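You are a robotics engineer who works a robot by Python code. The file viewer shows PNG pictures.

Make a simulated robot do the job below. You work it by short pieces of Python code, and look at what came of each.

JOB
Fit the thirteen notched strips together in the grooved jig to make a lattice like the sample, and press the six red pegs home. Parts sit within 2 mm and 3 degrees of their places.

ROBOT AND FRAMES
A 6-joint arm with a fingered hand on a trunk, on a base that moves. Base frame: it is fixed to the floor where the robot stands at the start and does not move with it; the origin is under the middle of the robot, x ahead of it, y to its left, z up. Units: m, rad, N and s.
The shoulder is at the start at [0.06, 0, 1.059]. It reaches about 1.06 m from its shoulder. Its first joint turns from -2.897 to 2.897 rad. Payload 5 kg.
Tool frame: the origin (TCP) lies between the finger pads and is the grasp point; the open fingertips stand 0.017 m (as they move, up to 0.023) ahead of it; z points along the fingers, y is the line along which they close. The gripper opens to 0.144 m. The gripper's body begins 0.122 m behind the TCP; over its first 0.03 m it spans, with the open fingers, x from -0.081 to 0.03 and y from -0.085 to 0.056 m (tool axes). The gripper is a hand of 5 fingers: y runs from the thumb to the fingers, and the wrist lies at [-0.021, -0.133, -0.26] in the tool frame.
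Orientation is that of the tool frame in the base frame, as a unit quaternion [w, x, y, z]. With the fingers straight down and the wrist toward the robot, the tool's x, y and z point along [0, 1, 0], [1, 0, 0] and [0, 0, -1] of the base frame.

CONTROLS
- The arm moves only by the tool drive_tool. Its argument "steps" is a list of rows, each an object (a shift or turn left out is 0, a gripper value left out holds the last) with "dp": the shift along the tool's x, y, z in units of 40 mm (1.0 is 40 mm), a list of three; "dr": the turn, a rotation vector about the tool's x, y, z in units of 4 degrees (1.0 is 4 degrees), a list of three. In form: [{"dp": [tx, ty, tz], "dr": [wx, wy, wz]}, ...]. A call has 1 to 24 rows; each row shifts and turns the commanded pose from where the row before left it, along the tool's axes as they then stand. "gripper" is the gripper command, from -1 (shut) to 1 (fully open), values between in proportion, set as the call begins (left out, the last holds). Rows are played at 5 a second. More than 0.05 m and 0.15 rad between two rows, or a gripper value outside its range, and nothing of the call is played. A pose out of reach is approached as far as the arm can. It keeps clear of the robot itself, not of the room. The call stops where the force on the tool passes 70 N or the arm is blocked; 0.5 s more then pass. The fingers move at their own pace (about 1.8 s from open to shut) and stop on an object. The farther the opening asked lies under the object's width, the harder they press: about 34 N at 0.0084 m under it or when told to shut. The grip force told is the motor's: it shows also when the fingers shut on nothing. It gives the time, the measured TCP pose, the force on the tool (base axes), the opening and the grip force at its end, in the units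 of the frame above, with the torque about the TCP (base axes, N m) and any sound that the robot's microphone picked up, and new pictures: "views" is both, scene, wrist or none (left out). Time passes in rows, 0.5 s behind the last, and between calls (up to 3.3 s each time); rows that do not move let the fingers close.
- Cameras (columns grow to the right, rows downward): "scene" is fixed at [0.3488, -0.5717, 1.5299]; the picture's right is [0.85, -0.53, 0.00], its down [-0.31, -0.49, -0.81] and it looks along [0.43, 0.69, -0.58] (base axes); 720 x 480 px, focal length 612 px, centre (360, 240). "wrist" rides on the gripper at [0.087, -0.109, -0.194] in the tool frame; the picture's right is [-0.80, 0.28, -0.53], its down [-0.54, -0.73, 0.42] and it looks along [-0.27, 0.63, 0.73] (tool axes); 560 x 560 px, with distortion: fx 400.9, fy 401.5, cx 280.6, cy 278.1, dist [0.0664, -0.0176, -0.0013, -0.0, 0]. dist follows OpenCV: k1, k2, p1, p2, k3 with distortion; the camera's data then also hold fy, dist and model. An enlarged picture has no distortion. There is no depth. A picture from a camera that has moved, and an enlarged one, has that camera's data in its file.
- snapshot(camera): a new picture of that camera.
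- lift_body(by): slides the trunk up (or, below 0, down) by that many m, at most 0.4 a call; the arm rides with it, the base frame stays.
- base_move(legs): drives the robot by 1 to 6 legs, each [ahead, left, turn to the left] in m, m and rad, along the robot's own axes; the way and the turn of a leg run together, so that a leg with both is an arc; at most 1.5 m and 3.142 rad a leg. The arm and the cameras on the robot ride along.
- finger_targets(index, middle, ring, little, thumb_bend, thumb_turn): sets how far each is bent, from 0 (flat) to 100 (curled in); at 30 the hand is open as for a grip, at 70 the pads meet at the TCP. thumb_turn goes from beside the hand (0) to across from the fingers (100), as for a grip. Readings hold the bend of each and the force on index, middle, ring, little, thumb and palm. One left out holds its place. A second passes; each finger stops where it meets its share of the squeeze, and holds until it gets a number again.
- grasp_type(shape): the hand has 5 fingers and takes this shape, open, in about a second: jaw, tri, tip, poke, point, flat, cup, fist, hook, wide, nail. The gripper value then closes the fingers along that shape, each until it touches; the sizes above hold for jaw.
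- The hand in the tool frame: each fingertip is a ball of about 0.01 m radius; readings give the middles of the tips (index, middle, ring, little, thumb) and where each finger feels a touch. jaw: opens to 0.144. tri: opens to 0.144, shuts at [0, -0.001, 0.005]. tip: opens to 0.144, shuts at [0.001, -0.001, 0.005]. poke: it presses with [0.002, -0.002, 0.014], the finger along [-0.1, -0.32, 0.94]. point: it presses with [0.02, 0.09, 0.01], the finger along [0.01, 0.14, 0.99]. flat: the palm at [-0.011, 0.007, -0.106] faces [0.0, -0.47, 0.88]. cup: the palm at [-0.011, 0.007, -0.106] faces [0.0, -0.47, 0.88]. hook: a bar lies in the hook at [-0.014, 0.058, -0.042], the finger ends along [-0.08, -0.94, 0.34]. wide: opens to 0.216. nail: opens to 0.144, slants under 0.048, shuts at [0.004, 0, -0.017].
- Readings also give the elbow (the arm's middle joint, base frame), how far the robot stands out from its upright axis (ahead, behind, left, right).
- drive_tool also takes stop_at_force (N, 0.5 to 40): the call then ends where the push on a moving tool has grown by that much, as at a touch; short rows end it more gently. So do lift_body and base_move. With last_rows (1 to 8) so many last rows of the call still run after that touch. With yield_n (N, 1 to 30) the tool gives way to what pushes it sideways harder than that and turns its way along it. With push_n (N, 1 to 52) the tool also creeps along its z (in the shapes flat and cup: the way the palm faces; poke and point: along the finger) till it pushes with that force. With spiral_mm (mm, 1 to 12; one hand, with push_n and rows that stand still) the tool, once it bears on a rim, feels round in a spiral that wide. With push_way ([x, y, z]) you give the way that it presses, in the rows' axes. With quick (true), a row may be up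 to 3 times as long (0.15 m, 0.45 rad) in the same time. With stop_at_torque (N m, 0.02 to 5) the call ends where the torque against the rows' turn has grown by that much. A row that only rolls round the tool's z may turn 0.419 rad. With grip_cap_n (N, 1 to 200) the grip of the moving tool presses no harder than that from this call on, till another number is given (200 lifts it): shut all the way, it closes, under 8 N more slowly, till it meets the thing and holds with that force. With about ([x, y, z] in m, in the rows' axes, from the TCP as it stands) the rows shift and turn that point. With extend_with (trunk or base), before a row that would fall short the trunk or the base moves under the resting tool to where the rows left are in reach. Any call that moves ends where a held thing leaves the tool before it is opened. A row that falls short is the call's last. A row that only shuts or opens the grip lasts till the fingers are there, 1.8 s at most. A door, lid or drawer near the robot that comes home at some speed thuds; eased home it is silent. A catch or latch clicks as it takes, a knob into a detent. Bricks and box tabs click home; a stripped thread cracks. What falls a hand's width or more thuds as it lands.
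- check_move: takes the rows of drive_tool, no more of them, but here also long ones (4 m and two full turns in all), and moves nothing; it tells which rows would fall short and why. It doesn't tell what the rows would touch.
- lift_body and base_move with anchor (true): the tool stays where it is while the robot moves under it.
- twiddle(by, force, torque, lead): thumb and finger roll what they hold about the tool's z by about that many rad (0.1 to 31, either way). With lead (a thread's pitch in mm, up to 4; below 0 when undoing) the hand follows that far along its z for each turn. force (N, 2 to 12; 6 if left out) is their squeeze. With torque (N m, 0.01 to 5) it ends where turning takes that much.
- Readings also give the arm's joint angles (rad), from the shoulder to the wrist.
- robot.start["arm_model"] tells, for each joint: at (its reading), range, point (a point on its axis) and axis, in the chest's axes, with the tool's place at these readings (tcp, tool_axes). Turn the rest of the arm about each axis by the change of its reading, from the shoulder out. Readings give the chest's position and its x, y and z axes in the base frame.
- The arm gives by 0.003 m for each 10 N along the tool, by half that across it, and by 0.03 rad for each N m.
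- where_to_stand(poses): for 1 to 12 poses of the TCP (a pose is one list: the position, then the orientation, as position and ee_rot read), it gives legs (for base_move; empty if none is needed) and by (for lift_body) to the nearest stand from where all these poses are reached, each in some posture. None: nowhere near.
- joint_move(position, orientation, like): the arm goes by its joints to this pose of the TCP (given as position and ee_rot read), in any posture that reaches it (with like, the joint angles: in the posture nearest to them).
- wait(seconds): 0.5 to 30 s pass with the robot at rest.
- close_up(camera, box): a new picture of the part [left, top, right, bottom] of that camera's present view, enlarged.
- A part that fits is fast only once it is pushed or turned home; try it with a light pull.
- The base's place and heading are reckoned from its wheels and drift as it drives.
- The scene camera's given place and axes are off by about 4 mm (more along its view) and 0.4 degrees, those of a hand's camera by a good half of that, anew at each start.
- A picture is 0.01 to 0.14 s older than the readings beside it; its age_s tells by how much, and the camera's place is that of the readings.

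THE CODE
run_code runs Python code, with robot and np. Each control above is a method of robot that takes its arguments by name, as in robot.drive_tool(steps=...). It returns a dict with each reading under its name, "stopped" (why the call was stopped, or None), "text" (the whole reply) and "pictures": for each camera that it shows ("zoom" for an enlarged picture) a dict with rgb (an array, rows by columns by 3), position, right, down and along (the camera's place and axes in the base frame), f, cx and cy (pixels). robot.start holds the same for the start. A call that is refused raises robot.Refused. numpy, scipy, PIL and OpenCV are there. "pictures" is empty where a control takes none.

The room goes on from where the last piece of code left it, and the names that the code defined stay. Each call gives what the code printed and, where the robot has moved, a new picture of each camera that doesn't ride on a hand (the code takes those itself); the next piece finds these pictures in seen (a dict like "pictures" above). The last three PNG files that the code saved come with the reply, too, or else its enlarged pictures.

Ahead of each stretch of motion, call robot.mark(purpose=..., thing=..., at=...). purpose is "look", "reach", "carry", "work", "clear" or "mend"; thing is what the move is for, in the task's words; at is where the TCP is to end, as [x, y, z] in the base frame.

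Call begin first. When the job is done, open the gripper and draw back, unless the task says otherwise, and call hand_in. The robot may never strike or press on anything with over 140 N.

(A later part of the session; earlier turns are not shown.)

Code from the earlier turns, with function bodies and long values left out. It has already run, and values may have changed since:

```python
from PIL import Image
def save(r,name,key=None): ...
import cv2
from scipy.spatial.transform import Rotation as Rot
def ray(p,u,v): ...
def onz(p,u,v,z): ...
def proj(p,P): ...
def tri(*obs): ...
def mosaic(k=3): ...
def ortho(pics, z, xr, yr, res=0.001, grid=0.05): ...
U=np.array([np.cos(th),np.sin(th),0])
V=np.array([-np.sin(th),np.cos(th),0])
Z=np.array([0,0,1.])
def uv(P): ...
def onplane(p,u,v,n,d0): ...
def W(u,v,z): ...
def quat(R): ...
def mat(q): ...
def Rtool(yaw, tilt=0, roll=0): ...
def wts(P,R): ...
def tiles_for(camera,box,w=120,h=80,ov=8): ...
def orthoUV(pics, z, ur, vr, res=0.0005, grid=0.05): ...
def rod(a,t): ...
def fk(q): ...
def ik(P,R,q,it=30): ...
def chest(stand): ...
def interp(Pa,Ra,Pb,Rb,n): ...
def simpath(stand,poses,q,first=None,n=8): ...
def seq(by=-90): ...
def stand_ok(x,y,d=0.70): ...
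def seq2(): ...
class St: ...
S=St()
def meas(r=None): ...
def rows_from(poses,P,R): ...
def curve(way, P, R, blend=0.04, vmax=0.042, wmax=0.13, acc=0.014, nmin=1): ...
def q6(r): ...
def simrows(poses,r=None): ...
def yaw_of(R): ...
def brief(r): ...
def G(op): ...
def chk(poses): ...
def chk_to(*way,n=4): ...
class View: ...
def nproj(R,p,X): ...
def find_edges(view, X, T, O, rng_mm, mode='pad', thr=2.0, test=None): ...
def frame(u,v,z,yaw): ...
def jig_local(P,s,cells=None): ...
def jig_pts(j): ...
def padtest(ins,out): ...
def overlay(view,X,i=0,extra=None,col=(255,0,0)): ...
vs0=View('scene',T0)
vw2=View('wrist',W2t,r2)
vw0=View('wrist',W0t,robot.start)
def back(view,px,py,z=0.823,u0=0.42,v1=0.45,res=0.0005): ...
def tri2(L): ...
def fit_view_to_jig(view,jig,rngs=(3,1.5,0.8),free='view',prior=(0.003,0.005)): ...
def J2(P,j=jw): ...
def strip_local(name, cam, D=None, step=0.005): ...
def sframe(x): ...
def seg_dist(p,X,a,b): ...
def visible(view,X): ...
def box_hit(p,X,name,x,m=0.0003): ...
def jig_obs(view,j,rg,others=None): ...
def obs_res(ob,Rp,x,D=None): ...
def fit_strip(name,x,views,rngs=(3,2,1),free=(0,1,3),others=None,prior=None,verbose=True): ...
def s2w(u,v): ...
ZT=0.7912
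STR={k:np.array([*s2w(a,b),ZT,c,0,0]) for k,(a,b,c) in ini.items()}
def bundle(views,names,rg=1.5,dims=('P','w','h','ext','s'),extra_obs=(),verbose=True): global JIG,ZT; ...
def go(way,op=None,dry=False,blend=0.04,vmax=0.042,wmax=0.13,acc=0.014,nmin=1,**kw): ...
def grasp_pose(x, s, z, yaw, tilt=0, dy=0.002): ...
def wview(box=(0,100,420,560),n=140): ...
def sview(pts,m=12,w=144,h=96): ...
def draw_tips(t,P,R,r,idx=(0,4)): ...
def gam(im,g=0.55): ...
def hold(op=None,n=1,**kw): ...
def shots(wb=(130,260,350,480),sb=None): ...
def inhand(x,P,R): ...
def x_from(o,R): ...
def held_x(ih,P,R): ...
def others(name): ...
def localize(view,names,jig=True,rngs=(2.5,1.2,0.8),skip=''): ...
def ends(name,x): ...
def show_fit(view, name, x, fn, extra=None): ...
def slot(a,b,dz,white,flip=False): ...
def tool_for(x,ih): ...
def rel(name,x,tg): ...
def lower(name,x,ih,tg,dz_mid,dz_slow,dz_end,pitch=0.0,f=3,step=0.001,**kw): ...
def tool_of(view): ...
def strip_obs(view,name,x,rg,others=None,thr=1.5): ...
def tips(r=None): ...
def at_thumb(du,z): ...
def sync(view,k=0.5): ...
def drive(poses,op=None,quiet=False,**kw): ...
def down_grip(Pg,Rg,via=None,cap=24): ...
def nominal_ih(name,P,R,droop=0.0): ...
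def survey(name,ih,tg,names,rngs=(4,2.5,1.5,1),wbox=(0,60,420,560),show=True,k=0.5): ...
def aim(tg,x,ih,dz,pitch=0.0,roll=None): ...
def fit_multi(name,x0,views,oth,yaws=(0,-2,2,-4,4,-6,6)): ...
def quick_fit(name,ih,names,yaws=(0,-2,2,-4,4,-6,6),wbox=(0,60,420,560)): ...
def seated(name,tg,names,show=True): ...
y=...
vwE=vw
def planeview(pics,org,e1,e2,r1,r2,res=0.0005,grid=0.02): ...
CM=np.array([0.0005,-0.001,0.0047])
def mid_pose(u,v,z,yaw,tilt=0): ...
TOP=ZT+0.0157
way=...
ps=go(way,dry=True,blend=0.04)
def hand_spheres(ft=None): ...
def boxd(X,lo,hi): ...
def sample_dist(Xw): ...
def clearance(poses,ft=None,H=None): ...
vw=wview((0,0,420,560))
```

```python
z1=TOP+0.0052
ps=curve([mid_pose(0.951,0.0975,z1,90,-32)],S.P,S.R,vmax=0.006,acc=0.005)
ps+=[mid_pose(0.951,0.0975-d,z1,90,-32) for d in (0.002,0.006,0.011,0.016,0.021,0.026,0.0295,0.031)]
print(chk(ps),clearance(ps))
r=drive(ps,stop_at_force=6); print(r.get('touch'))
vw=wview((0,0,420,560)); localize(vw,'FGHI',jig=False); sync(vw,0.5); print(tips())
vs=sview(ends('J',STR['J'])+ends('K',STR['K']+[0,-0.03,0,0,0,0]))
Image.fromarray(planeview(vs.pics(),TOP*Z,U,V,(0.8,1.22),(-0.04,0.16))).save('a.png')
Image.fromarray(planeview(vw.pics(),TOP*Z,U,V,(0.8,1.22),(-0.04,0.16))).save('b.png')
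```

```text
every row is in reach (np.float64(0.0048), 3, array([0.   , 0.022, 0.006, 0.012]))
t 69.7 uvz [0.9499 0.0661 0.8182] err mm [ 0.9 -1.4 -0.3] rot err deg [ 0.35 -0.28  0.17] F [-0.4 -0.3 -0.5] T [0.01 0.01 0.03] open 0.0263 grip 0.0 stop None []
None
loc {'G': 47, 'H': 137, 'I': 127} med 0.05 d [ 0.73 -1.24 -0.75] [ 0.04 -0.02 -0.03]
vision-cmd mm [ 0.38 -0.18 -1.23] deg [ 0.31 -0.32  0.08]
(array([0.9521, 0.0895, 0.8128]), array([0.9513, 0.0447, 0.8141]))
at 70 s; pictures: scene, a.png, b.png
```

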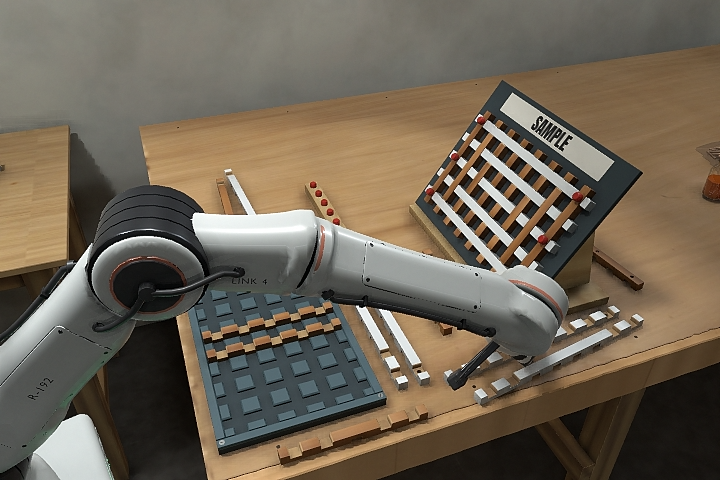

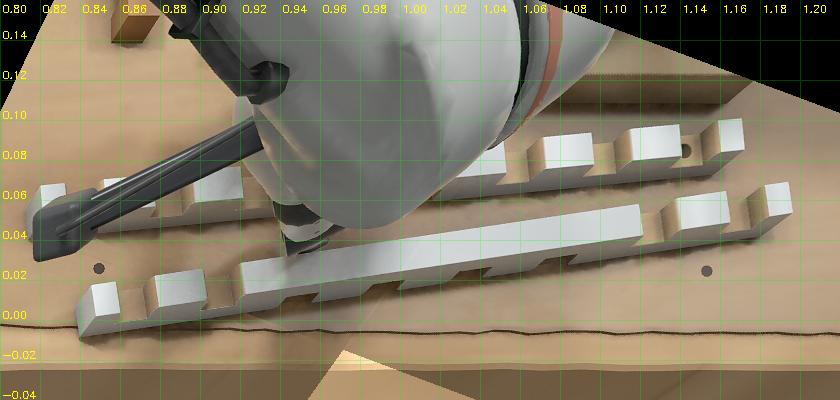

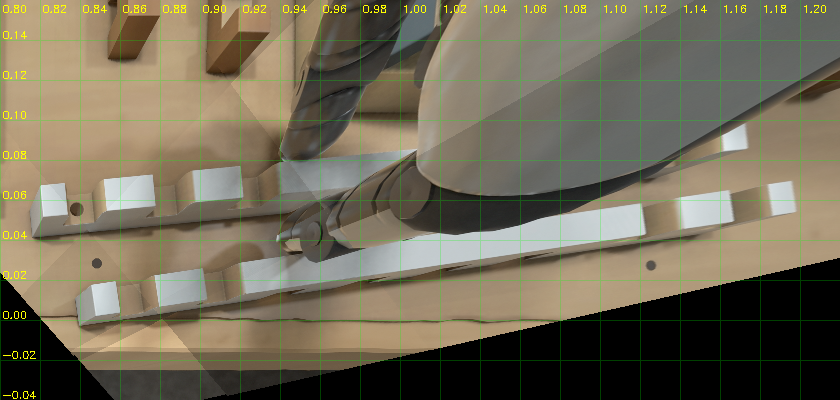

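```python
STR['J']=fit_strip('J',[0.996,0.0765,ZT,5.4,0,0],[vw,vs],rngs=(3,2,1)); STR['K']=fit_strip('K',[1.0205,0.0355,ZT,8.5,0,0],[vw,vs],rngs=(3,2,1))
def local(name,P): o,R=sframe(STR[name]); return (P-o)@R
def mid_on(name,s,t,z,yaw,tilt=0):
    o,R=sframe(STR[name]); c=uv(o+R[:,0]*s+R[:,1]*t); k=np.round((yaw-(STR[name][3]-90))/180)
    return mid_pose(c[0],c[1],z,STR[name][3]-90+180*k,tilt)
def tipsat(pose):
    ft=np.array(S.r['fingertips']); return pose[0]+pose[1]@ft[0],pose[0]+pose[1]@ft[4]
for p in [(S.P,S.R),mid_on('J',0,0.0,ZT+0.0135,90,-32)]:
    i_,t_=tipsat(p); print('index vs J',local('J',i_),'thumb vs J',local('J',t_),'thumb vs K',local('K',t_),clearance([p]))
```

```text
J [0.9961 0.0766 0.7934 5.4702 0.     0.    ] [(85, 0.04), (73, 0.06)]
K [1.0209 0.0359 0.7934 8.4307 0.     0.    ] [(149, 0.04), (155, 0.05)]
index vs J [-0.0426  0.017   0.0195] thumb vs J [-0.0476 -0.0275  0.0208] thumb vs K [-0.0676  0.0189  0.0208] (np.float64(0.0243), 0, array([0.   , 0.022, 0.006, 0.012]))
index vs J [0.0009 0.0231 0.0126] thumb vs J [ 0.0001 -0.0217  0.0141] thumb vs K [-0.0196  0.0222  0.0141] (np.float64(0.0032), 0, array([ 0.003,  0.032, -0.018,  0.012]))
at 70 s; pictures: none, as the robot has not moved
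```

```python
Pg,Rg=mid_on('J',-0.001,0.0,ZT+0.0135,90,-32)
via=[mid_on('J',-0.036,-0.001,TOP+0.006,90,-32),mid_on('J',-0.003,0.0,TOP+0.006,90,-32),(Pg+0.005*Z,Rg)]
ps=curve(via,S.P,S.R,vmax=0.009,acc=0.005,wmax=0.04,blend=0.006)+[(Pg+(0.005-0.001*k)*Z,Rg) for k in range(1,9)]
print(len(ps),chk(ps),clearance(ps))
r=drive(ps,op=0.020,stop_at_force=3); print(r.get('touch'),r['fingertips'][0],r['fingertips'][4]); print(tips(),'want z',ZT+0.0135)
vw=wview((0,0,420,560)); localize(vw,'FGHI',jig=False); sync(vw,0.5); print(tips())
STR['J']=fit_strip('J',STR['J'],[vw],rngs=(3,2,1)); STR['K']=fit_strip('K',STR['K'],[vw],rngs=(3,2,1))
i_,t_=tipsat(tool_of(vw)); print('index vs J',local('J',i_),'thumb vs J',local('J',t_),'thumb vs K',local('K',t_))
if local('J',t_)[2]<0.0152 and abs(local('J',t_)[0])<0.004:
    r=hold(0.0,grip_cap_n=13); print(r['touch'],r['fingertips'][0],r['fingertips'][4])
shots()
```

```text
16 every row is in reach (np.float64(0.003), 15, array([ 0.003,  0.032, -0.018,  0.012]))
t 71.1 uvz [0.9577 0.0699 0.8213] err mm [ 0.7 -2.   2.3] rot err deg [-0.12  0.03 -0.39] F [0.4 0.1 1.7] T [-0.    0.02  0.01] open 0.0168 grip 5.2 stop stopped in row 4: the force on the tool changed by as much as was asked; the commanded pose now lies on the row's line, as far along as the tool got []
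[[0.004, 0.0084, 0.0083], None, None, None, [0.004, -0.0078, 0.0093]] [0.0016, 0.0157, 0.0053] [0.0006, -0.0162, 0.0034]
(array([0.9571, 0.0876, 0.8137]), array([0.9597, 0.0558, 0.8158])) want z 0.8068554418521531
loc {'G': 44, 'H': 137, 'I': 127} med 0.05 d [-0.06 -0.88 -0.62] [-0.07 -0.01 -0.06]
vision-cmd mm [ 0.42 -0.37  0.53] deg [-0.18 -0.07 -0.43]
(array([0.9573, 0.0874, 0.8139]), array([0.9598, 0.0556, 0.8161]))
J [0.9953 0.0757 0.7934 6.0249 0.     0.    ] [(84, 0.03)]
K [1.0209 0.0358 0.7934 8.4867 0.     0.    ] [(184, 0.03)]
index vs J [-0.0363  0.0155  0.0208] thumb vs J [-0.0373 -0.0164  0.023 ] thumb vs K [-0.0574  0.0285  0.023 ]
at 71 s; pictures: scene, a.png, b.png
```

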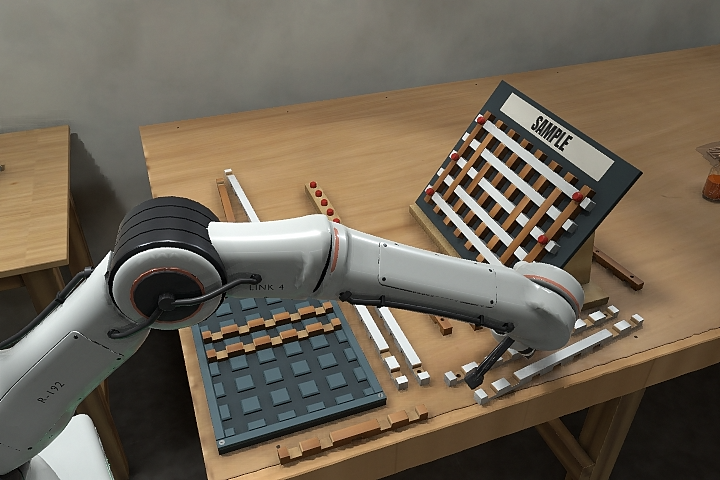

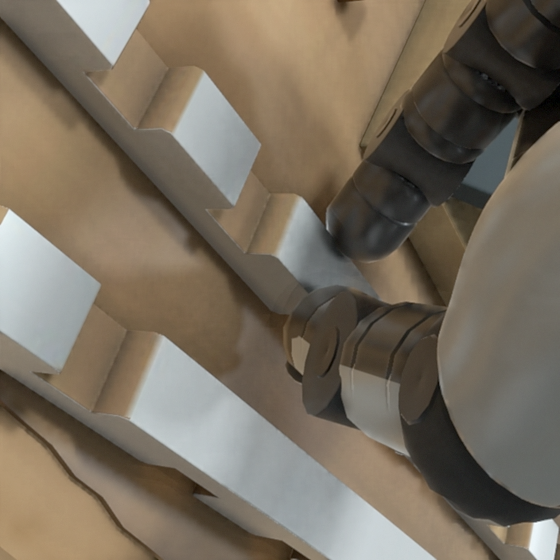

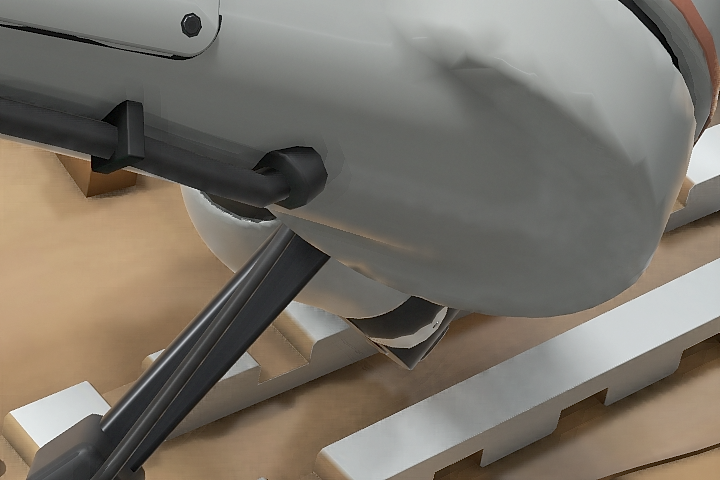

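```python
r=hold(0.021); print(r['touch'] if 'touch' in r else None,r['fingertips'][0],r['fingertips'][4])
D_=r['fingertips'][0][1]-r['fingertips'][4][1]
assert D_>0.039 and r['grasp_force']<1
Pg,Rg=mid_on('J',-0.001,0.0,ZT+0.0135,90,-32)
via=[mid_on('J',-0.003,0.0,TOP+0.006,90,-32),(Pg+0.005*Z,Rg)]
ps=curve(via,S.P,S.R,vmax=0.009,acc=0.005,wmax=0.04,blend=0.006)+[(Pg+(0.005-0.001*k)*Z,Rg) for k in range(1,9)]
print(len(ps),chk(ps),clearance(ps))
r=drive(ps,stop_at_force=3); print(r.get('touch'),r['fingertips'][0],r['fingertips'][4])
vw=wview((0,0,420,560)); localize(vw,'FGHI',jig=False); sync(vw,0.5); print(tips())
STR['J']=fit_strip('J',STR['J'],[vw],rngs=(3,2,1)); STR['K']=fit_strip('K',STR['K'],[vw],rngs=(3,2,1))
i_,t_=tipsat(tool_of(vw)); print('index vs J',local('J',i_),'thumb vs J',local('J',t_),'thumb vs K',local('K',t_))
if local('J',t_)[2]<0.0152 and abs(local('J',t_)[0])<0.004:
    r=hold(0.0,grip_cap_n=13); print(r['touch'],r['fingertips'][0],r['fingertips'][4])
shots()
```

```text
t 72.7 uvz [0.9557 0.0717 0.8202] err mm [-1.5 -0.   0.9] rot err deg [-0.03  0.06 -0.18] F [-0.7 -0.1  0.1] T [0.02 0.01 0.  ] open 0.0196 grip 0.2 stop None []
None [0.0024, 0.0158, 0.005] [-0.0001, -0.0176, 0.0028]
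Traceback (most recent call last):
  File "code52", line 4, in <module>
    assert D_>0.039 and r['grasp_force']<1
           ^^^^^^^^^^^^^^^^^^^^^^^^^^^^^^^
AssertionError
at 73 s; pictures: scene
```

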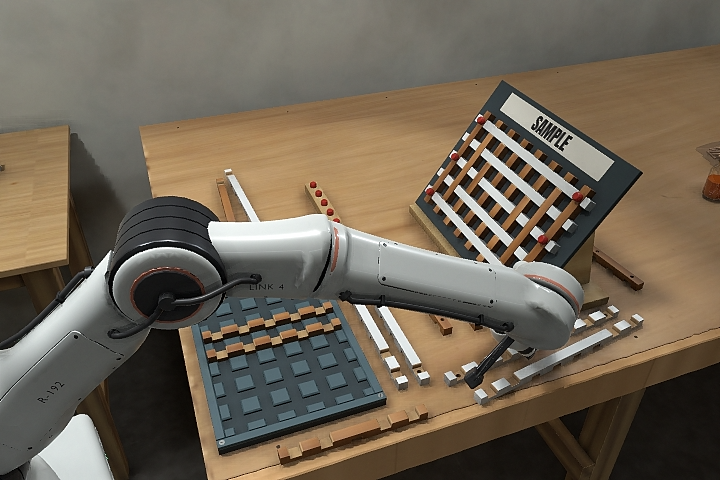

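```python
r=hold(0.0265); print(r.get('touch'),r['fingertips'][0],r['fingertips'][4],r['bend'])
vw=wview((0,0,420,560)); localize(vw,'FGHI',jig=False); sync(vw,0.5)
v=View('wrist',robot.close_up(camera='wrist',box=[200,300,340,440])['pictures']['zoom'],S.r); v.d=vw.d
Image.fromarray(gam(draw_tips(v.pic(),*tool_of(vw),S.r),0.7)).save('a.png')
STR['J']=fit_strip('J',STR['J'],[vw],rngs=(3,2,1))
```

```text
t 73.6 uvz [0.9556 0.0719 0.8201] err mm [-1.5  0.3  0.8] rot err deg [-0.03  0.06 -0.18] F [0.8 0.3 0.8] T [ 0.03  0.03 -0.02] open 0.0246 grip 0.1 stop None []
None [-0.0001, 0.0235, 0.0065] [0.0001, -0.0239, 0.0047] [62.0, 94.0, 96.0, 97.0, 63.0, 100.0]
loc {'G': 46, 'H': 137, 'I': 127} med 0.06 d [-0.27 -1.25 -1.11] [-0.03 -0.02 -0.  ]
vision-cmd mm [-0.01  0.77  0.14] deg [-0.12  0.03 -0.21]
J [0.9952 0.0759 0.7934 5.8968 0.     0.    ] [(100, 0.04)]
at 74 s; pictures: scene, a.png
```

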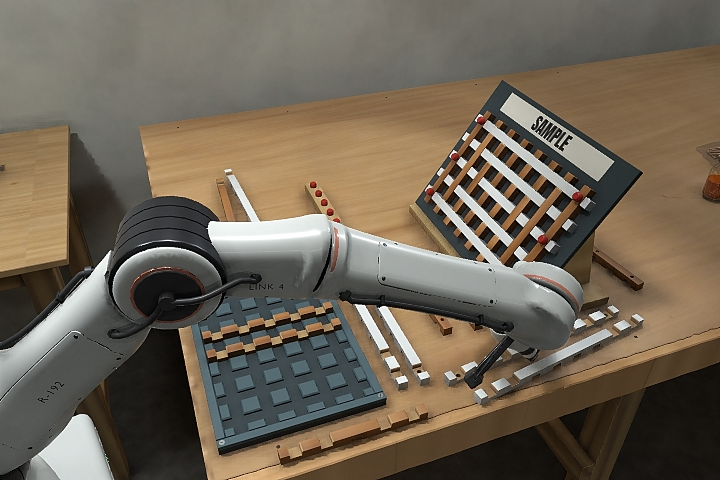

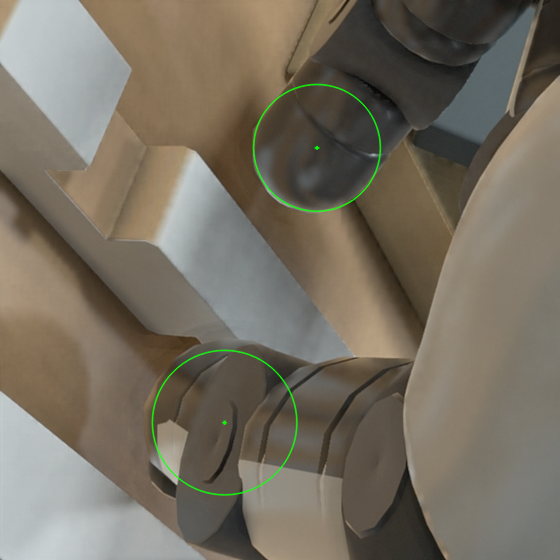

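```python
CM=np.array([0.0003,0.0,0.005])
Pg,Rg=mid_on('J',-0.003,0.0025,ZT+0.0133,90,-35)
via=[mid_on('J',-0.005,0.0025,TOP+0.006,90,-35),(Pg+0.005*Z,Rg)]
ps=curve(via,S.P,S.R,vmax=0.009,acc=0.005,wmax=0.04,blend=0.006)+[(Pg+(0.005-0.001*k)*Z,Rg) for k in range(1,9)]
print(len(ps),chk(ps),clearance(ps))
r=drive(ps,stop_at_force=3); print(r.get('touch'),r['fingertips'][0],r['fingertips'][4])
vw=wview((0,0,420,560)); localize(vw,'FGHI',jig=False); sync(vw,0.5); print(tips())
STR['J']=fit_strip('J',STR['J'],[vw],rngs=(3,2,1)); STR['K']=fit_strip('K',STR['K'],[vw],rngs=(3,2,1))
i_,t_=tipsat(tool_of(vw)); print('index vs J',local('J',i_),'thumb vs J',local('J',t_),'thumb vs K',local('K',t_))
if local('J',t_)[2]<0.0148 and abs(local('J',t_)[0])<0.006:
    r=hold(0.0,grip_cap_n=13); print(r['touch'],r['fingertips'][0],r['fingertips'][4])
shots()
```

```text
14 every row is in reach (np.float64(0.0025), 12, array([ 0.002,  0.031, -0.012,  0.012]))
t 77.3 uvz [0.9892 0.077  0.8133] err mm [-0.2 -0.8  0. ] rot err deg [ 0.14 -0.04  0.04] F [ 0.4 -1.5  0.3] T [0.03 0.01 0.  ] open 0.0273 grip 0.1 stop stopped in row 14: the force on the tool changed by as much as was asked; the commanded pose now lies on the row's line, as far along as the tool got []
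[None, None, None, None, [0.0053, -0.0296, 0.0173]] [0.001, 0.0235, 0.0054] [-0.0002, -0.0255, 0.0036]
loc {'H': 137, 'I': 127} med 0.05 d [ 1.04 -0.43 -0.78] [-0.01 -0.13  0.05]
vision-cmd mm [ 0.64  1.42 -2.4 ] deg [ 0.21 -0.24  0.15]
(array([0.9895, 0.1022, 0.8071]), array([0.9946, 0.0534, 0.8092]))
J [0.9955 0.0768 0.7934 6.0855 0.     0.    ] [(101, 0.02)]
K [1.0211 0.0367 0.7934 8.582  0.     0.    ] [(162, 0.02)]
index vs J [-0.0029  0.0265  0.0126] thumb vs J [-0.003  -0.0225  0.0146] thumb vs K [-0.0233  0.0212  0.0146]
t 78.0 uvz [0.9895 0.0766 0.8136] err mm [-0.2 -2.   1.5] rot err deg [ 0.14  0.1  -0.  ] F [-0.4  0.2  2. ] T [ 0.04  0.01 -0.01] open 0.0149 grip 0.2 stop None []
[[0.004, 0.0168, 0.0158], None, None, None, [-0.0001, -0.0079, 0.0044]] [0.0014, 0.0171, 0.0071] [0.0005, -0.0181, 0.0036]
at 78 s; pictures: scene, a.png, b.png
```

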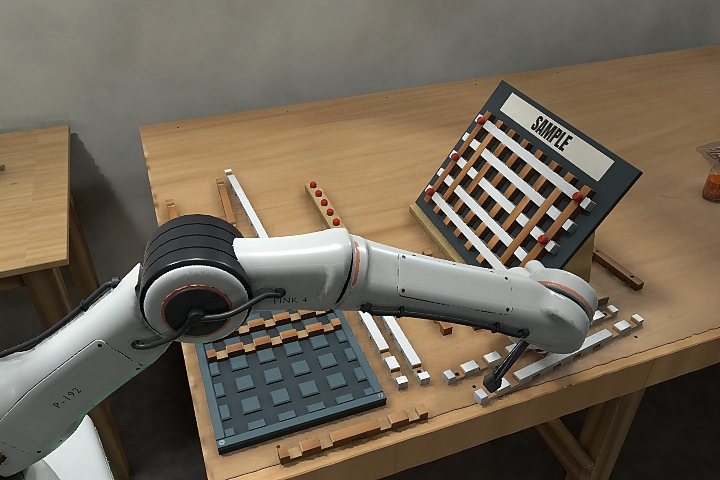

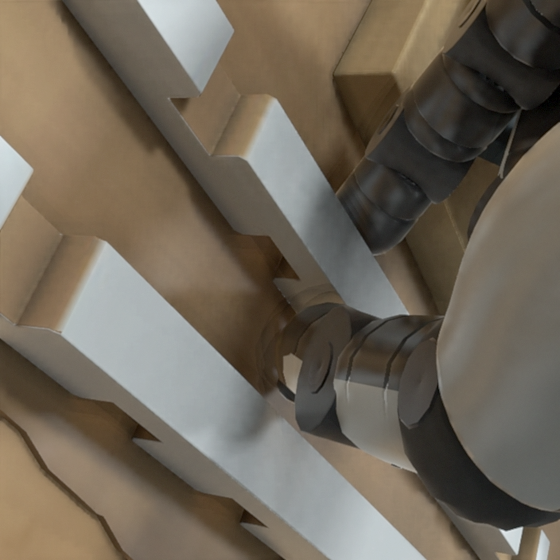

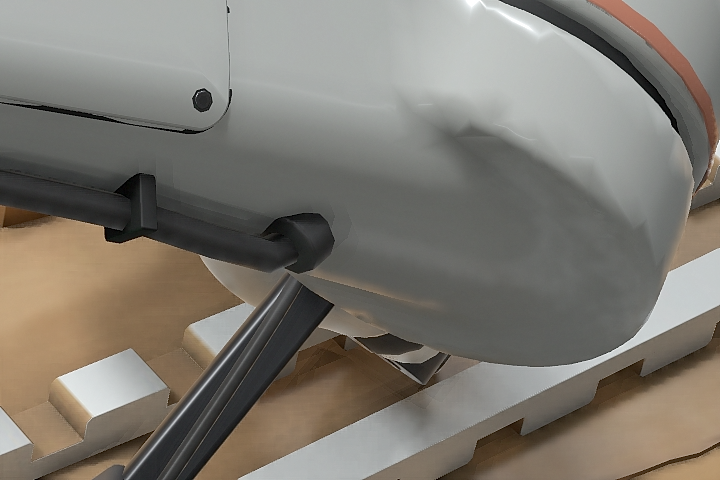

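```python
r=hold(None,n=2); print(r['touch'],r['fingertips'][0],r['fingertips'][4],r['finger forces'])
if r['grasp_force']<8:
    r=hold(None,n=3); print(r['touch'],r['fingertips'][0],r['fingertips'][4],r['finger forces'])
vw=wview((0,0,420,560)); localize(vw,'FGHI',jig=False)
y=fit_strip('J',STR['J'],[vw],rngs=(3,2,1)); ih=inhand(y,*tool_of(vw)); print(ih)
```

```text
t 78.9 uvz [0.9895 0.0775 0.8117] err mm [-0.2 -1.1 -0.4] rot err deg [ 0.16 -0.04 -0.01] F [-0.2 -0.   2. ] T [ 0.02 -0.01  0.01] open 0.0134 grip 5.8 stop None []
[[0.0022, 0.0098, 0.0078], None, None, None, [-0.0004, -0.0085, 0.0041]] [0.0006, 0.0145, 0.0061] [-0.0008, -0.0179, 0.0037] [7.1, 0.0, 0.0, 0.1, 5.3, 0.0]
t 79.6 uvz [0.9896 0.0777 0.8117] err mm [-0.1 -0.9 -0.4] rot err deg [ 0.16 -0.04 -0.01] F [-0.8 -1.1  1.8] T [ 0.03 -0.   -0.03] open 0.0144 grip 5.8 stop None []
[[0.0016, 0.0092, 0.0075], None, None, None, [0.0006, -0.0088, 0.0041]] [0.0015, 0.0149, 0.0048] [-0.0008, -0.0179, 0.0037] [6.6, 0.0, 0.0, 0.0, 4.9, 0.0]
loc {'H': 137, 'I': 127} med 0.06 d [ 1.48 -0.44 -1.11] [ 0.01 -0.11 -0.01]
J [0.9948 0.0786 0.7934 6.1646 0.     0.    ] [(91, 0.07)]
(array([ 0.0067, -0.0005,  0.0173]), array([[-0.8165,  0.0045, -0.5773],
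       [ 0.0027,  1.    ,  0.004 ],
       [ 0.5773,  0.0016, -0.8165]]))
at 80 s; pictures: scene, 647_zoom.png, 648_zoom.png, 649_zoom.png
```

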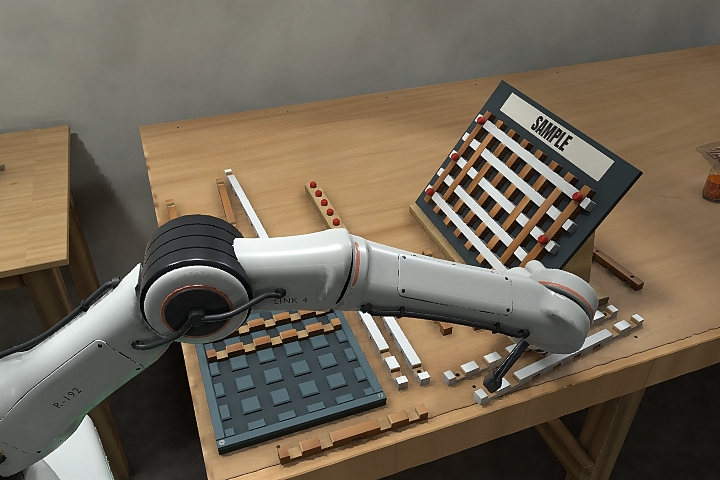

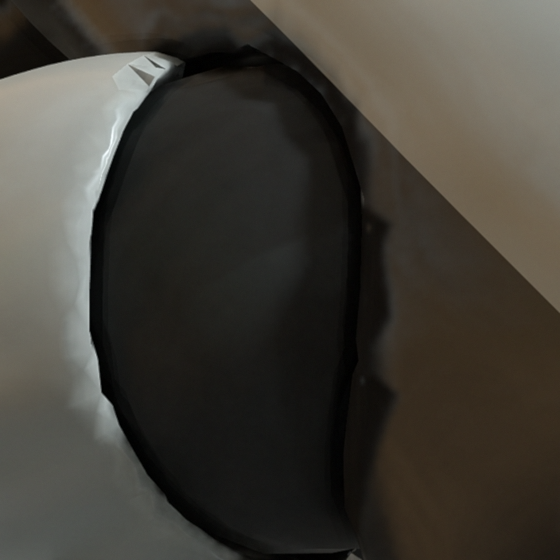

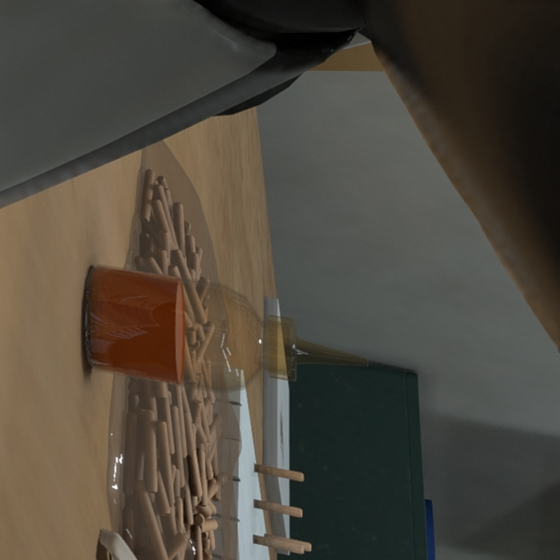

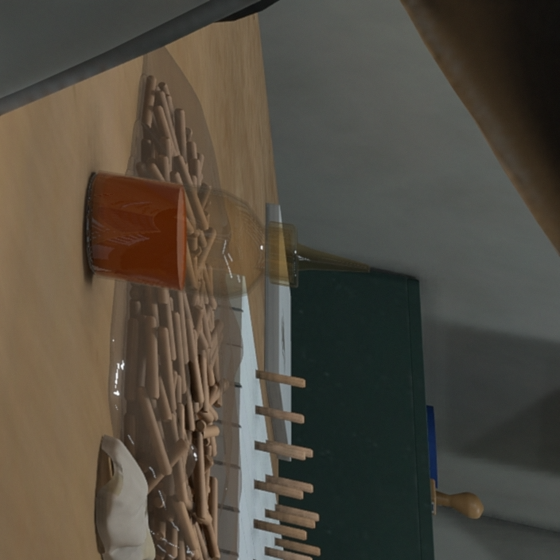

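```python
STR['J']=y.copy(); sync(vw,0.5)
tg=slot(0,0,0,True,flip=True); print(tg, tool_for(tg,ih)[1][:,1]@U)
robot.mark(purpose='carry',thing='middle white strip to the middle groove',at=[float(c) for c in tool_for(tg,ih)[0]])
ps=[(S.P,S.R)]+curve([(S.P+0.012*Z-0.002*U,S.R),(S.P+0.04*Z-0.012*U-0.01*V,S.R)],S.P,S.R,vmax=0.012,acc=0.004)
print(chk(ps),clearance(ps))
r=drive(ps,op=0.0,grip_cap_n=13); print(r['touch'],r['fingertips'][0],r['fingertips'][4],r['finger forces'])
x=held_x(ih,*meas()); vw=wview((0,0,420,560)); vw.held=('J',x); localize(vw,'FGHIK',jig=False); vs=sview(ends('J',x),m=16)
x=fit_multi('J',held_x(ih,*tool_of(vw)),[vw,vs],{},(0,-2,2)); ih=inhand(x,*tool_of(vw)); print(ih)
show_fit(vw,'J',x,'a.png');show_fit(vs,'J',x,'b.png')
```

```text
vision-cmd mm [ 0.66  0.01 -0.77] deg [ 0.15 -0.11  0.03]
[  0.593    0.2438   0.8054 269.7696   0.       0.    ] 0.9999693222941135
every row is in reach (np.float64(0.0109), 0, array([ 0.004,  0.022, -0.013,  0.012]))
t 81.5 uvz [0.9758 0.0682 0.851 ] err mm [-2.2 -0.3 -0.7] rot err deg [-0.02  0.   -0.06] F [ 0.6  0.2 -0.6] T [0.   0.   0.03] open 0.0145 grip 6.1 stop None []
[[0.0012, 0.0068, 0.0053], None, None, None, [-0.0005, -0.0094, 0.004]] [0.0008, 0.0149, 0.006] [-0.0008, -0.0179, 0.0037] [4.9, 0.0, 0.1, 0.1, 4.8, 0.0]
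loc {'G': 9, 'H': 137, 'I': 127, 'K': 177} med 0.04 d [ 2.17 -0.83 -1.06] [ 0.12 -0.08 -0.01]
best 106 of 139 [ 0.9819  0.0693  0.8324  6.3168  0.5235 -1.7903]
(array([ 0.007 , -0.001 ,  0.0167]), array([[-0.8112,  0.0239, -0.5843],
       [ 0.0048,  0.9994,  0.0343],
       [ 0.5847,  0.025 , -0.8108]]))
at 82 s; pictures: scene, a.png, b.png
```

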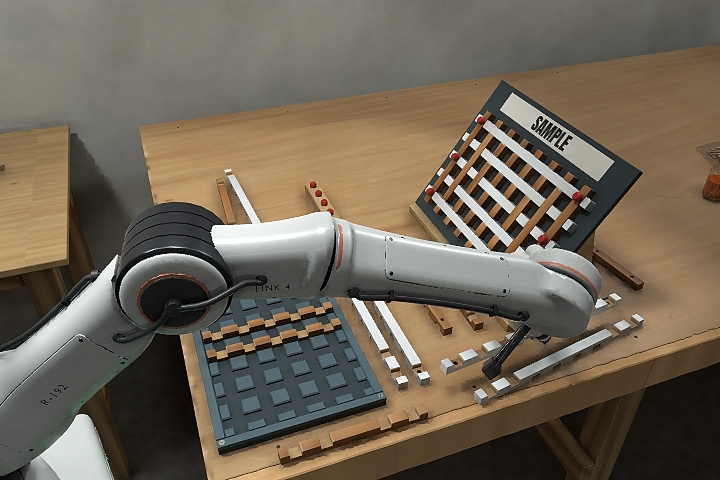

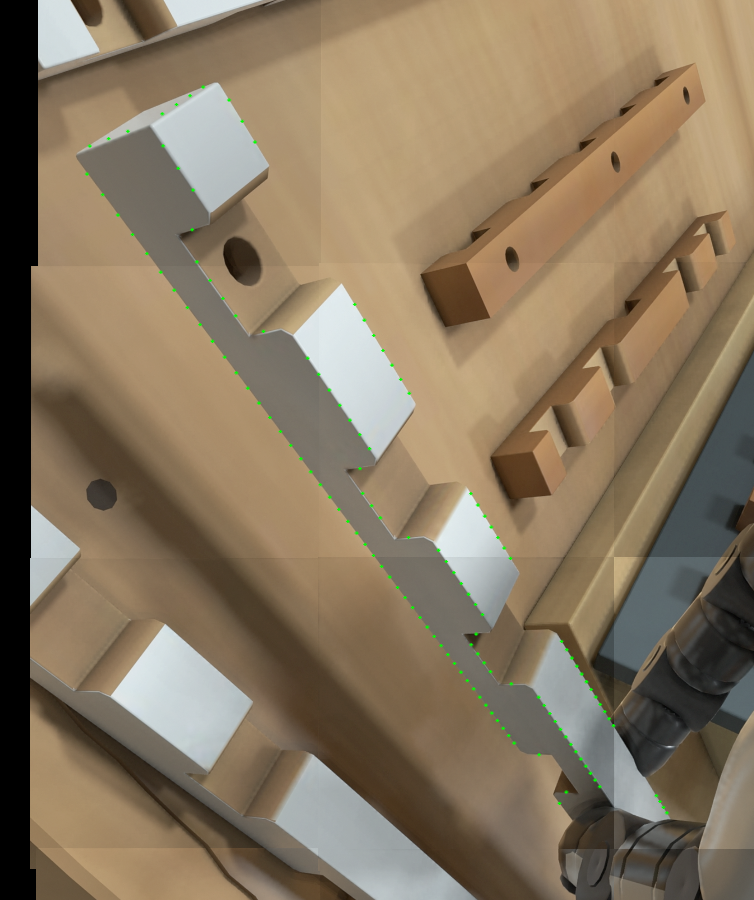

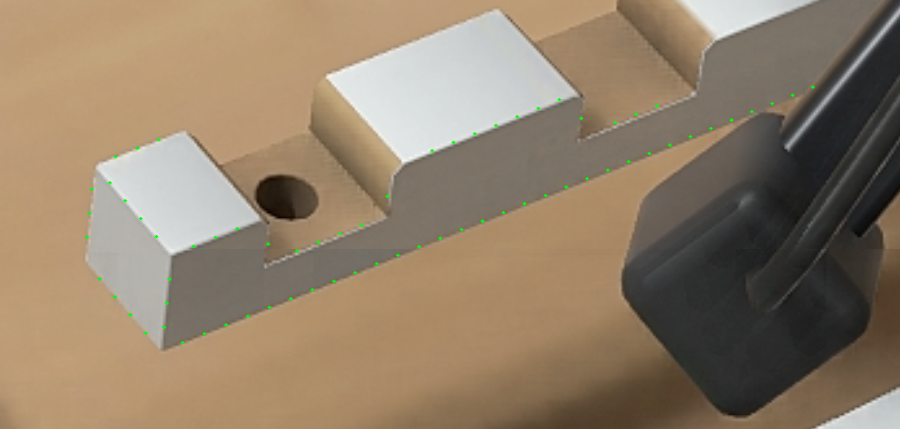

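```python
sync(vw,0.5)
Ph,Rh=aim(tg,x,ih,0.026)
way=[(S.P+0.012*Z-0.04*U,S.R),(Ph+0.018*Z,Rh),(Ph,Rh)]
ps=go(way,dry=True,blend=0.02,vmax=0.032,wmax=0.11,acc=0.009); print(clearance(ps))
r=go(way,blend=0.02,vmax=0.032,wmax=0.11,acc=0.009)
x,ih,vw,vs=quick_fit('J',ih,'FGHIKMBE',yaws=(0,-2,2),wbox=(0,0,420,560)); rel('J',x,tg); sync(vw,0.8); print(ih,r['finger forces'])
show_fit(vw,'J',x,'a.png');show_fit(vs,'J',x,'b.png')
```

```text
vision-cmd mm [-0.14  1.32 -1.65] deg [ 0.02 -0.06  0.03]
21 {'q': array([-0.73,  0.08,  2.11, -1.38,  1.43,  0.82]), 'err': np.float64(0.0), 'q5': np.float64(0.14), 'lim': np.float64(0.16), 'step': np.float64(1.27)} would fall short: row 11, 12 (row 11: the arm can't take that pose from this posture; short by 0.02 m and 0.087 rad; another posture of the arm reaches the last pose; with extend_with the robot looks for a place from which the rows are in reach)
(np.float64(0.0325), 0, array([0.001, 0.015, 0.006, 0.012]))
Traceback (most recent call last):
  File "code57", line 6, in <module>
    r=go(way,blend=0.02,vmax=0.032,wmax=0.11,acc=0.009)
  File "code25", line 9, in go
    assert c.startswith('every row'), (c,s)
           ~~~~~~~~~~~~^^^^^^^^^^^^^
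AssertionError: ("would fall short: row 11, 12 (row 11: the arm can't take that pose from this posture; short by 0.02 m and 0.087 rad; another posture of the arm reaches the last pose; with extend_with the robot looks for a place from which the rows are in reach)", {'q': array([-0.73,  0.08,  2.11, -1.38,  1.43,  0.82]), 'err': np.float64(0.0), 'q5': np.float64(0.14), 'lim': np.float64(0.16), 'step': np.float64(1.27)})
at 82 s; pictures: scene
```

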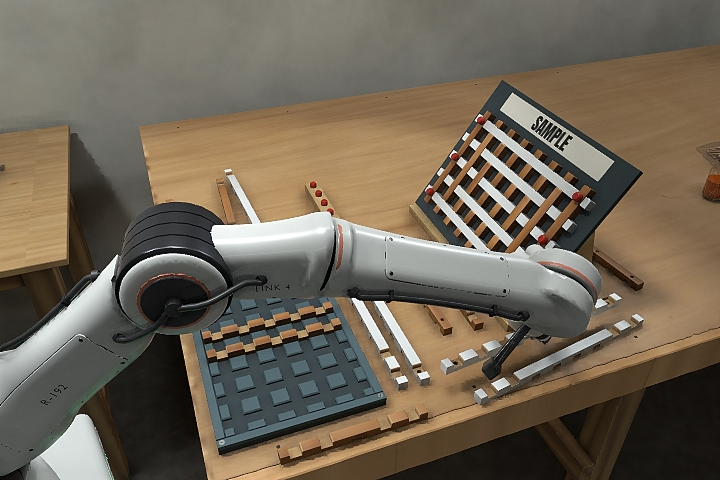

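```python
def hold_pose(u,v,z,yaw,ih): return tool_for(np.array([u,v,z,yaw,0,0]),ih)
res=[]
for u,v,z,dy in [(0.90,0.06,0.88,-45),(0.88,0.08,0.90,-50),(0.86,0.08,0.92,-55),(0.88,0.08,0.93,-50),(0.85,0.1,0.95,-55),(0.90,0.05,0.92,-40),(0.87,0.1,0.88,-55)]:
    way=[hold_pose(u,v,z,6+dy,ih),(Ph+0.02*Z,Rh),(Ph,Rh)]
    ps=curve(way,S.P,S.R,0.06,0.032,0.10,0.009)
    dS=min(sample_dist(np.linspace(*ends('J',held_x(ih,*p))[:2],12)).min() for p in ps)
    print((u,v,z,dy),len(ps),simrows(ps),clearance(ps)[0],round(dS,3))
```

```text
(0.9, 0.06, 0.88, -45) 23 {'q': array([-0.73,  0.08,  2.11, -1.38,  1.43,  0.82]), 'err': np.float64(0.0), 'q5': np.float64(0.21), 'lim': np.float64(0.19), 'step': np.float64(0.74)} 0.0308 0.043
(0.88, 0.08, 0.9, -50) 23 {'q': array([-0.73,  0.08,  2.11, -1.38,  1.43,  0.82]), 'err': np.float64(0.0), 'q5': np.float64(0.26), 'lim': np.float64(0.19), 'step': np.float64(0.63)} 0.0306 0.043
(0.86, 0.08, 0.92, -55) 23 {'q': array([-0.73,  0.08,  2.11, -1.38,  1.43,  0.82]), 'err': np.float64(0.0), 'q5': np.float64(0.31), 'lim': np.float64(0.19), 'step': np.float64(0.55)} 0.0308 0.043
(0.88, 0.08, 0.93, -50) 23 {'q': array([-0.73,  0.08,  2.11, -1.38,  1.43,  0.82]), 'err': np.float64(0.0), 'q5': np.float64(0.33), 'lim': np.float64(0.19), 'step': np.float64(0.52)} 0.0308 0.043
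(0.85, 0.1, 0.95, -55) 23 {'q': array([-0.73,  0.08,  2.11, -1.38,  1.43,  0.82]), 'err': np.float64(0.0), 'q5': np.float64(0.38), 'lim': np.float64(0.19), 'step': np.float64(0.46)} 0.0307 0.043
(0.9, 0.05, 0.92, -40) 22 {'q': array([-0.73,  0.08,  2.11, -1.38,  1.43,  0.82]), 'err': np.float64(0.0), 'q5': np.float64(0.28), 'lim': np.float64(0.19), 'step': np.float64(0.6)} 0.0315 0.044
(0.87, 0.1, 0.88, -55) 23 {'q': array([-0.73,  0.08,  2.11, -1.38,  1.43,  0.82]), 'err': np.float64(0.0), 'q5': np.float64(0.22), 'lim': np.float64(0.19), 'step': np.float64(0.7)} 0.0301 0.042
at 82 s; pictures: none, as the robot has not moved
```

```python
def mixp(a,b,s): return a[0]+(b[0]-a[0])*s, Rot.from_rotvec(Rot.from_matrix(b[1]@a[1].T).as_rotvec()*s).as_matrix()@a[1]
def qpath(poses):
    r=S.r; q=q6(r); cp=np.array(r['chest position']); cR=np.array(r['chest axes']).T; qs=[]
    for P,R in poses: q,e=ik(cR.T@(P-cp),cR.T@R,q); qs.append(q)
    return np.array(qs)
def curve2(way,blend=0.04,vmax=0.042,wmax=0.13,acc=0.014,qmax=0.3):
    D=[(S.P,S.R)]+curve(way,S.P,S.R,blend,vmax/5,wmax/5,1.0); qs=qpath(D); L=vmax/wmax
    ds=np.array([max(np.linalg.norm(b[0]-a[0]),L*np.linalg.norm(Rot.from_matrix(b[1]@a[1].T).as_rotvec()),dq*vmax/qmax) for a,b,dq in zip(D[:-1],D[1:],np.abs(np.diff(qs,axis=0)).max(1))])
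    cs=np.r_[0,np.cumsum(ds)]; T=cs[-1]; N=1
    while True:
        st=np.minimum(vmax,acc*np.minimum(np.arange(1,N+1),np.arange(N,0,-1))-acc*0.3)
        if st.sum()>=T: break
        N+=1
    out=[]
    for s in np.cumsum(st)*T/st.sum():
        k=int(np.clip(np.searchsorted(cs,s)-1,0,len(ds)-1)); out.append(mixp(D[k],D[k+1],min(1,max(0,(s-cs[k])/max(ds[k],1e-12)))))
    out[-1]=D[-1]; return out
def run(ps,op=None,dry=False,minclear=0.004,**kw):
    s=simrows(ps); c=chk(ps if len(ps)<=24 else ps[::2]+[ps[-1]]); cl=clearance(ps)
    print(len(ps),'rows',{k:(v if k=='q' else float(v)) for k,v in s.items()},'sample',float(cl[0]),c)
    if dry: return
    assert c.startswith('every row') and s['lim']>0 and cl[0]>minclear and len(ps)<=24
    r=drive(ps,op,**kw)
    if 'out of reach' in r['text']: print(r['text']); S.P,S.R=meas(r)
    return r
way=[hold_pose(0.85,0.1,0.965,6-58,ih),(Ph+0.025*Z,Rh),(Ph,Rh)]
ps=curve2(way,0.07,0.042,0.125,0.010,0.36)
r=run(ps)
x,ih,vw,vs=quick_fit('J',ih,'FGHIKMBE',yaws=(0,-2,2),wbox=(0,0,420,560)); rel('J',x,tg); sync(vw,0.8); print(ih,r['finger forces'])
show_fit(vw,'J',x,'a.png');show_fit(vs,'J',x,'b.png')
```

```text
21 rows {'q': array([-0.73,  0.08,  2.11, -1.38,  1.43,  0.82]), 'err': 0.0, 'q5': 0.41, 'lim': 0.19, 'step': 0.35} sample 0.0308 every row is in reach
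t 86.6 uvz [0.5939 0.246  0.8511] err mm [ 0.1 -1.8  2.1] rot err deg [-0.31 -0.04  0.29] F [-0.7 -0.1 -1.1] T [ 0.01  0.   -0.01] open 0.013 grip 5.9 stop None []
loc {'F': 126, 'G': 95, 'H': 130, 'I': 79, 'K': 45, 'M': 33, 'B': 45, 'E': 51, 'jig': 122} med 0.10 d [ 1.16  0.79 -0.41] [ 0.05 -0.1   0.01]
best 193 of 211 [  0.5935   0.2432   0.8325 -88.7944  -0.496   -0.4512]
off target (along, across, up) mm: end0 [ 0.66 -4.   25.54] end1 [ 0.53  4.85 28.58] roll -0.45
vision-cmd mm [ 0.3  -0.11  1.7 ] deg [-0.23  0.02  0.16]
(array([ 0.0071, -0.0009,  0.0174]), array([[-0.8134,  0.0373, -0.5806],
       [ 0.0273,  0.9993,  0.0259],
       [ 0.5811,  0.0053, -0.8138]])) [5.2, 0.0, 0.0, 0.0, 5.1, 0.0]
at 87 s; pictures: scene, a.png, b.png
```

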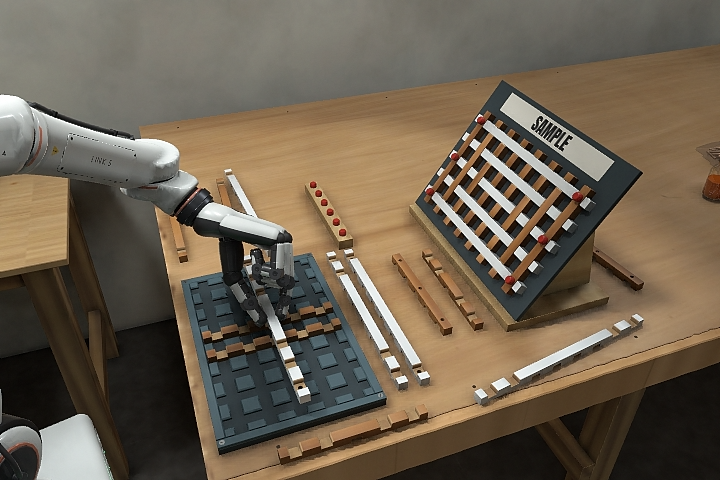

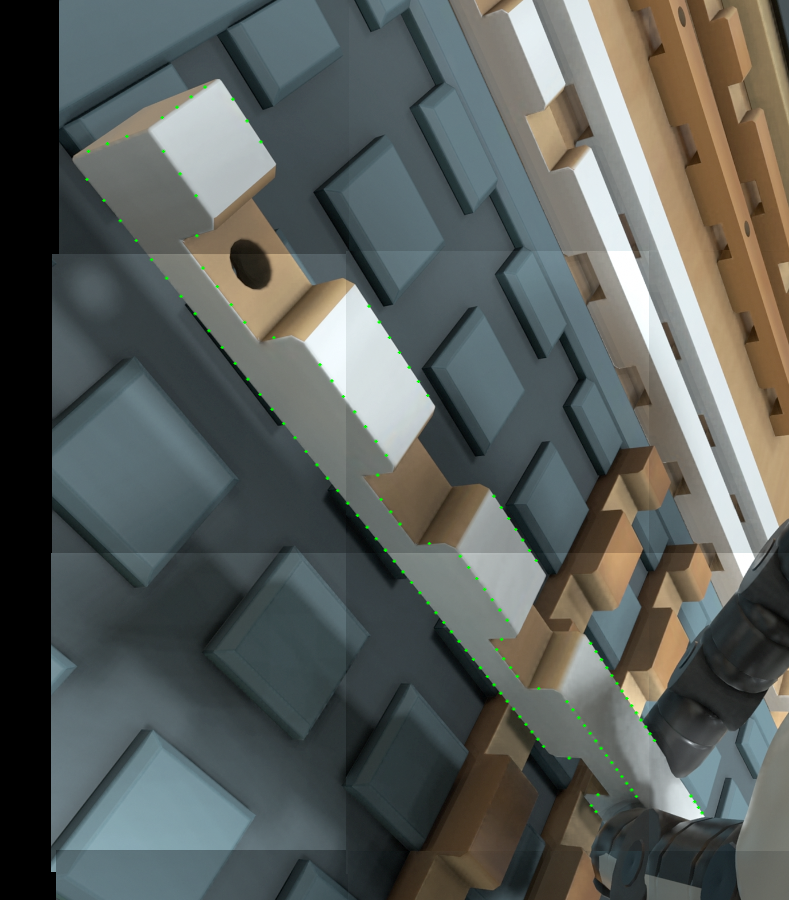

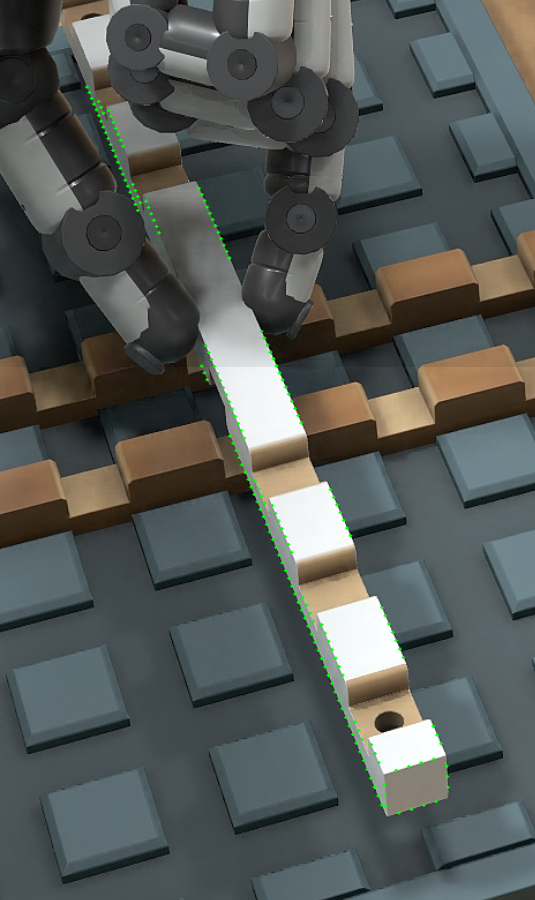

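```python
ps=curve([aim(tg,x,ih,0.0175)],S.P,S.R,vmax=0.004,acc=0.004,wmax=0.012)
r=run(ps)
x,ih,vw,vs=quick_fit('J',ih,'FGHIKMBE',yaws=(0,),wbox=(0,0,420,560)); rel('J',x,tg); sync(vw,0.5); print(ih,r['finger forces'])
show_fit(vw,'J',x,'a.png');show_fit(vs,'J',x,'b.png')
```

```text
3 rows {'q': array([-0.73,  0.11,  2.1 , -1.38,  1.43,  0.85]), 'err': 0.0, 'q5': 1.43, 'lim': 0.46, 'step': 0.02} sample 0.3215 every row is in reach
t 87.6 uvz [0.5933 0.2462 0.8418] err mm [-0.4 -1.9  0.6] rot err deg [ 0.09 -0.12 -0.03] F [-0.   0.2 -0.2] T [-0.   -0.03 -0.01] open 0.013 grip 5.5 stop None []
loc {'F': 120, 'G': 91, 'H': 120, 'I': 71, 'K': 44, 'M': 26, 'B': 39, 'E': 53, 'jig': 131} med 0.11 d [ 0.2  -0.18 -0.21] [ 0.02 -0.03 -0.01]
best 200 of 211 [  0.5924   0.2437   0.822  -90.1686   0.0845  -0.0415]
off target (along, across, up) mm: end0 [ 0.04 -0.85 16.89] end1 [ 0.04 -0.47 16.37] roll -0.04
vision-cmd mm [-0.68 -0.06 -0.85] deg [ 0.14 -0.04  0.11]
(array([ 0.007 , -0.0009,  0.0175]), array([[-0.8139,  0.0352, -0.5799],
       [ 0.0265,  0.9994,  0.0235],
       [ 0.5804,  0.0037, -0.8144]])) [5.2, 0.1, 0.0, 0.1, 5.2, 0.1]
at 88 s; pictures: scene, a.png, b.png
```

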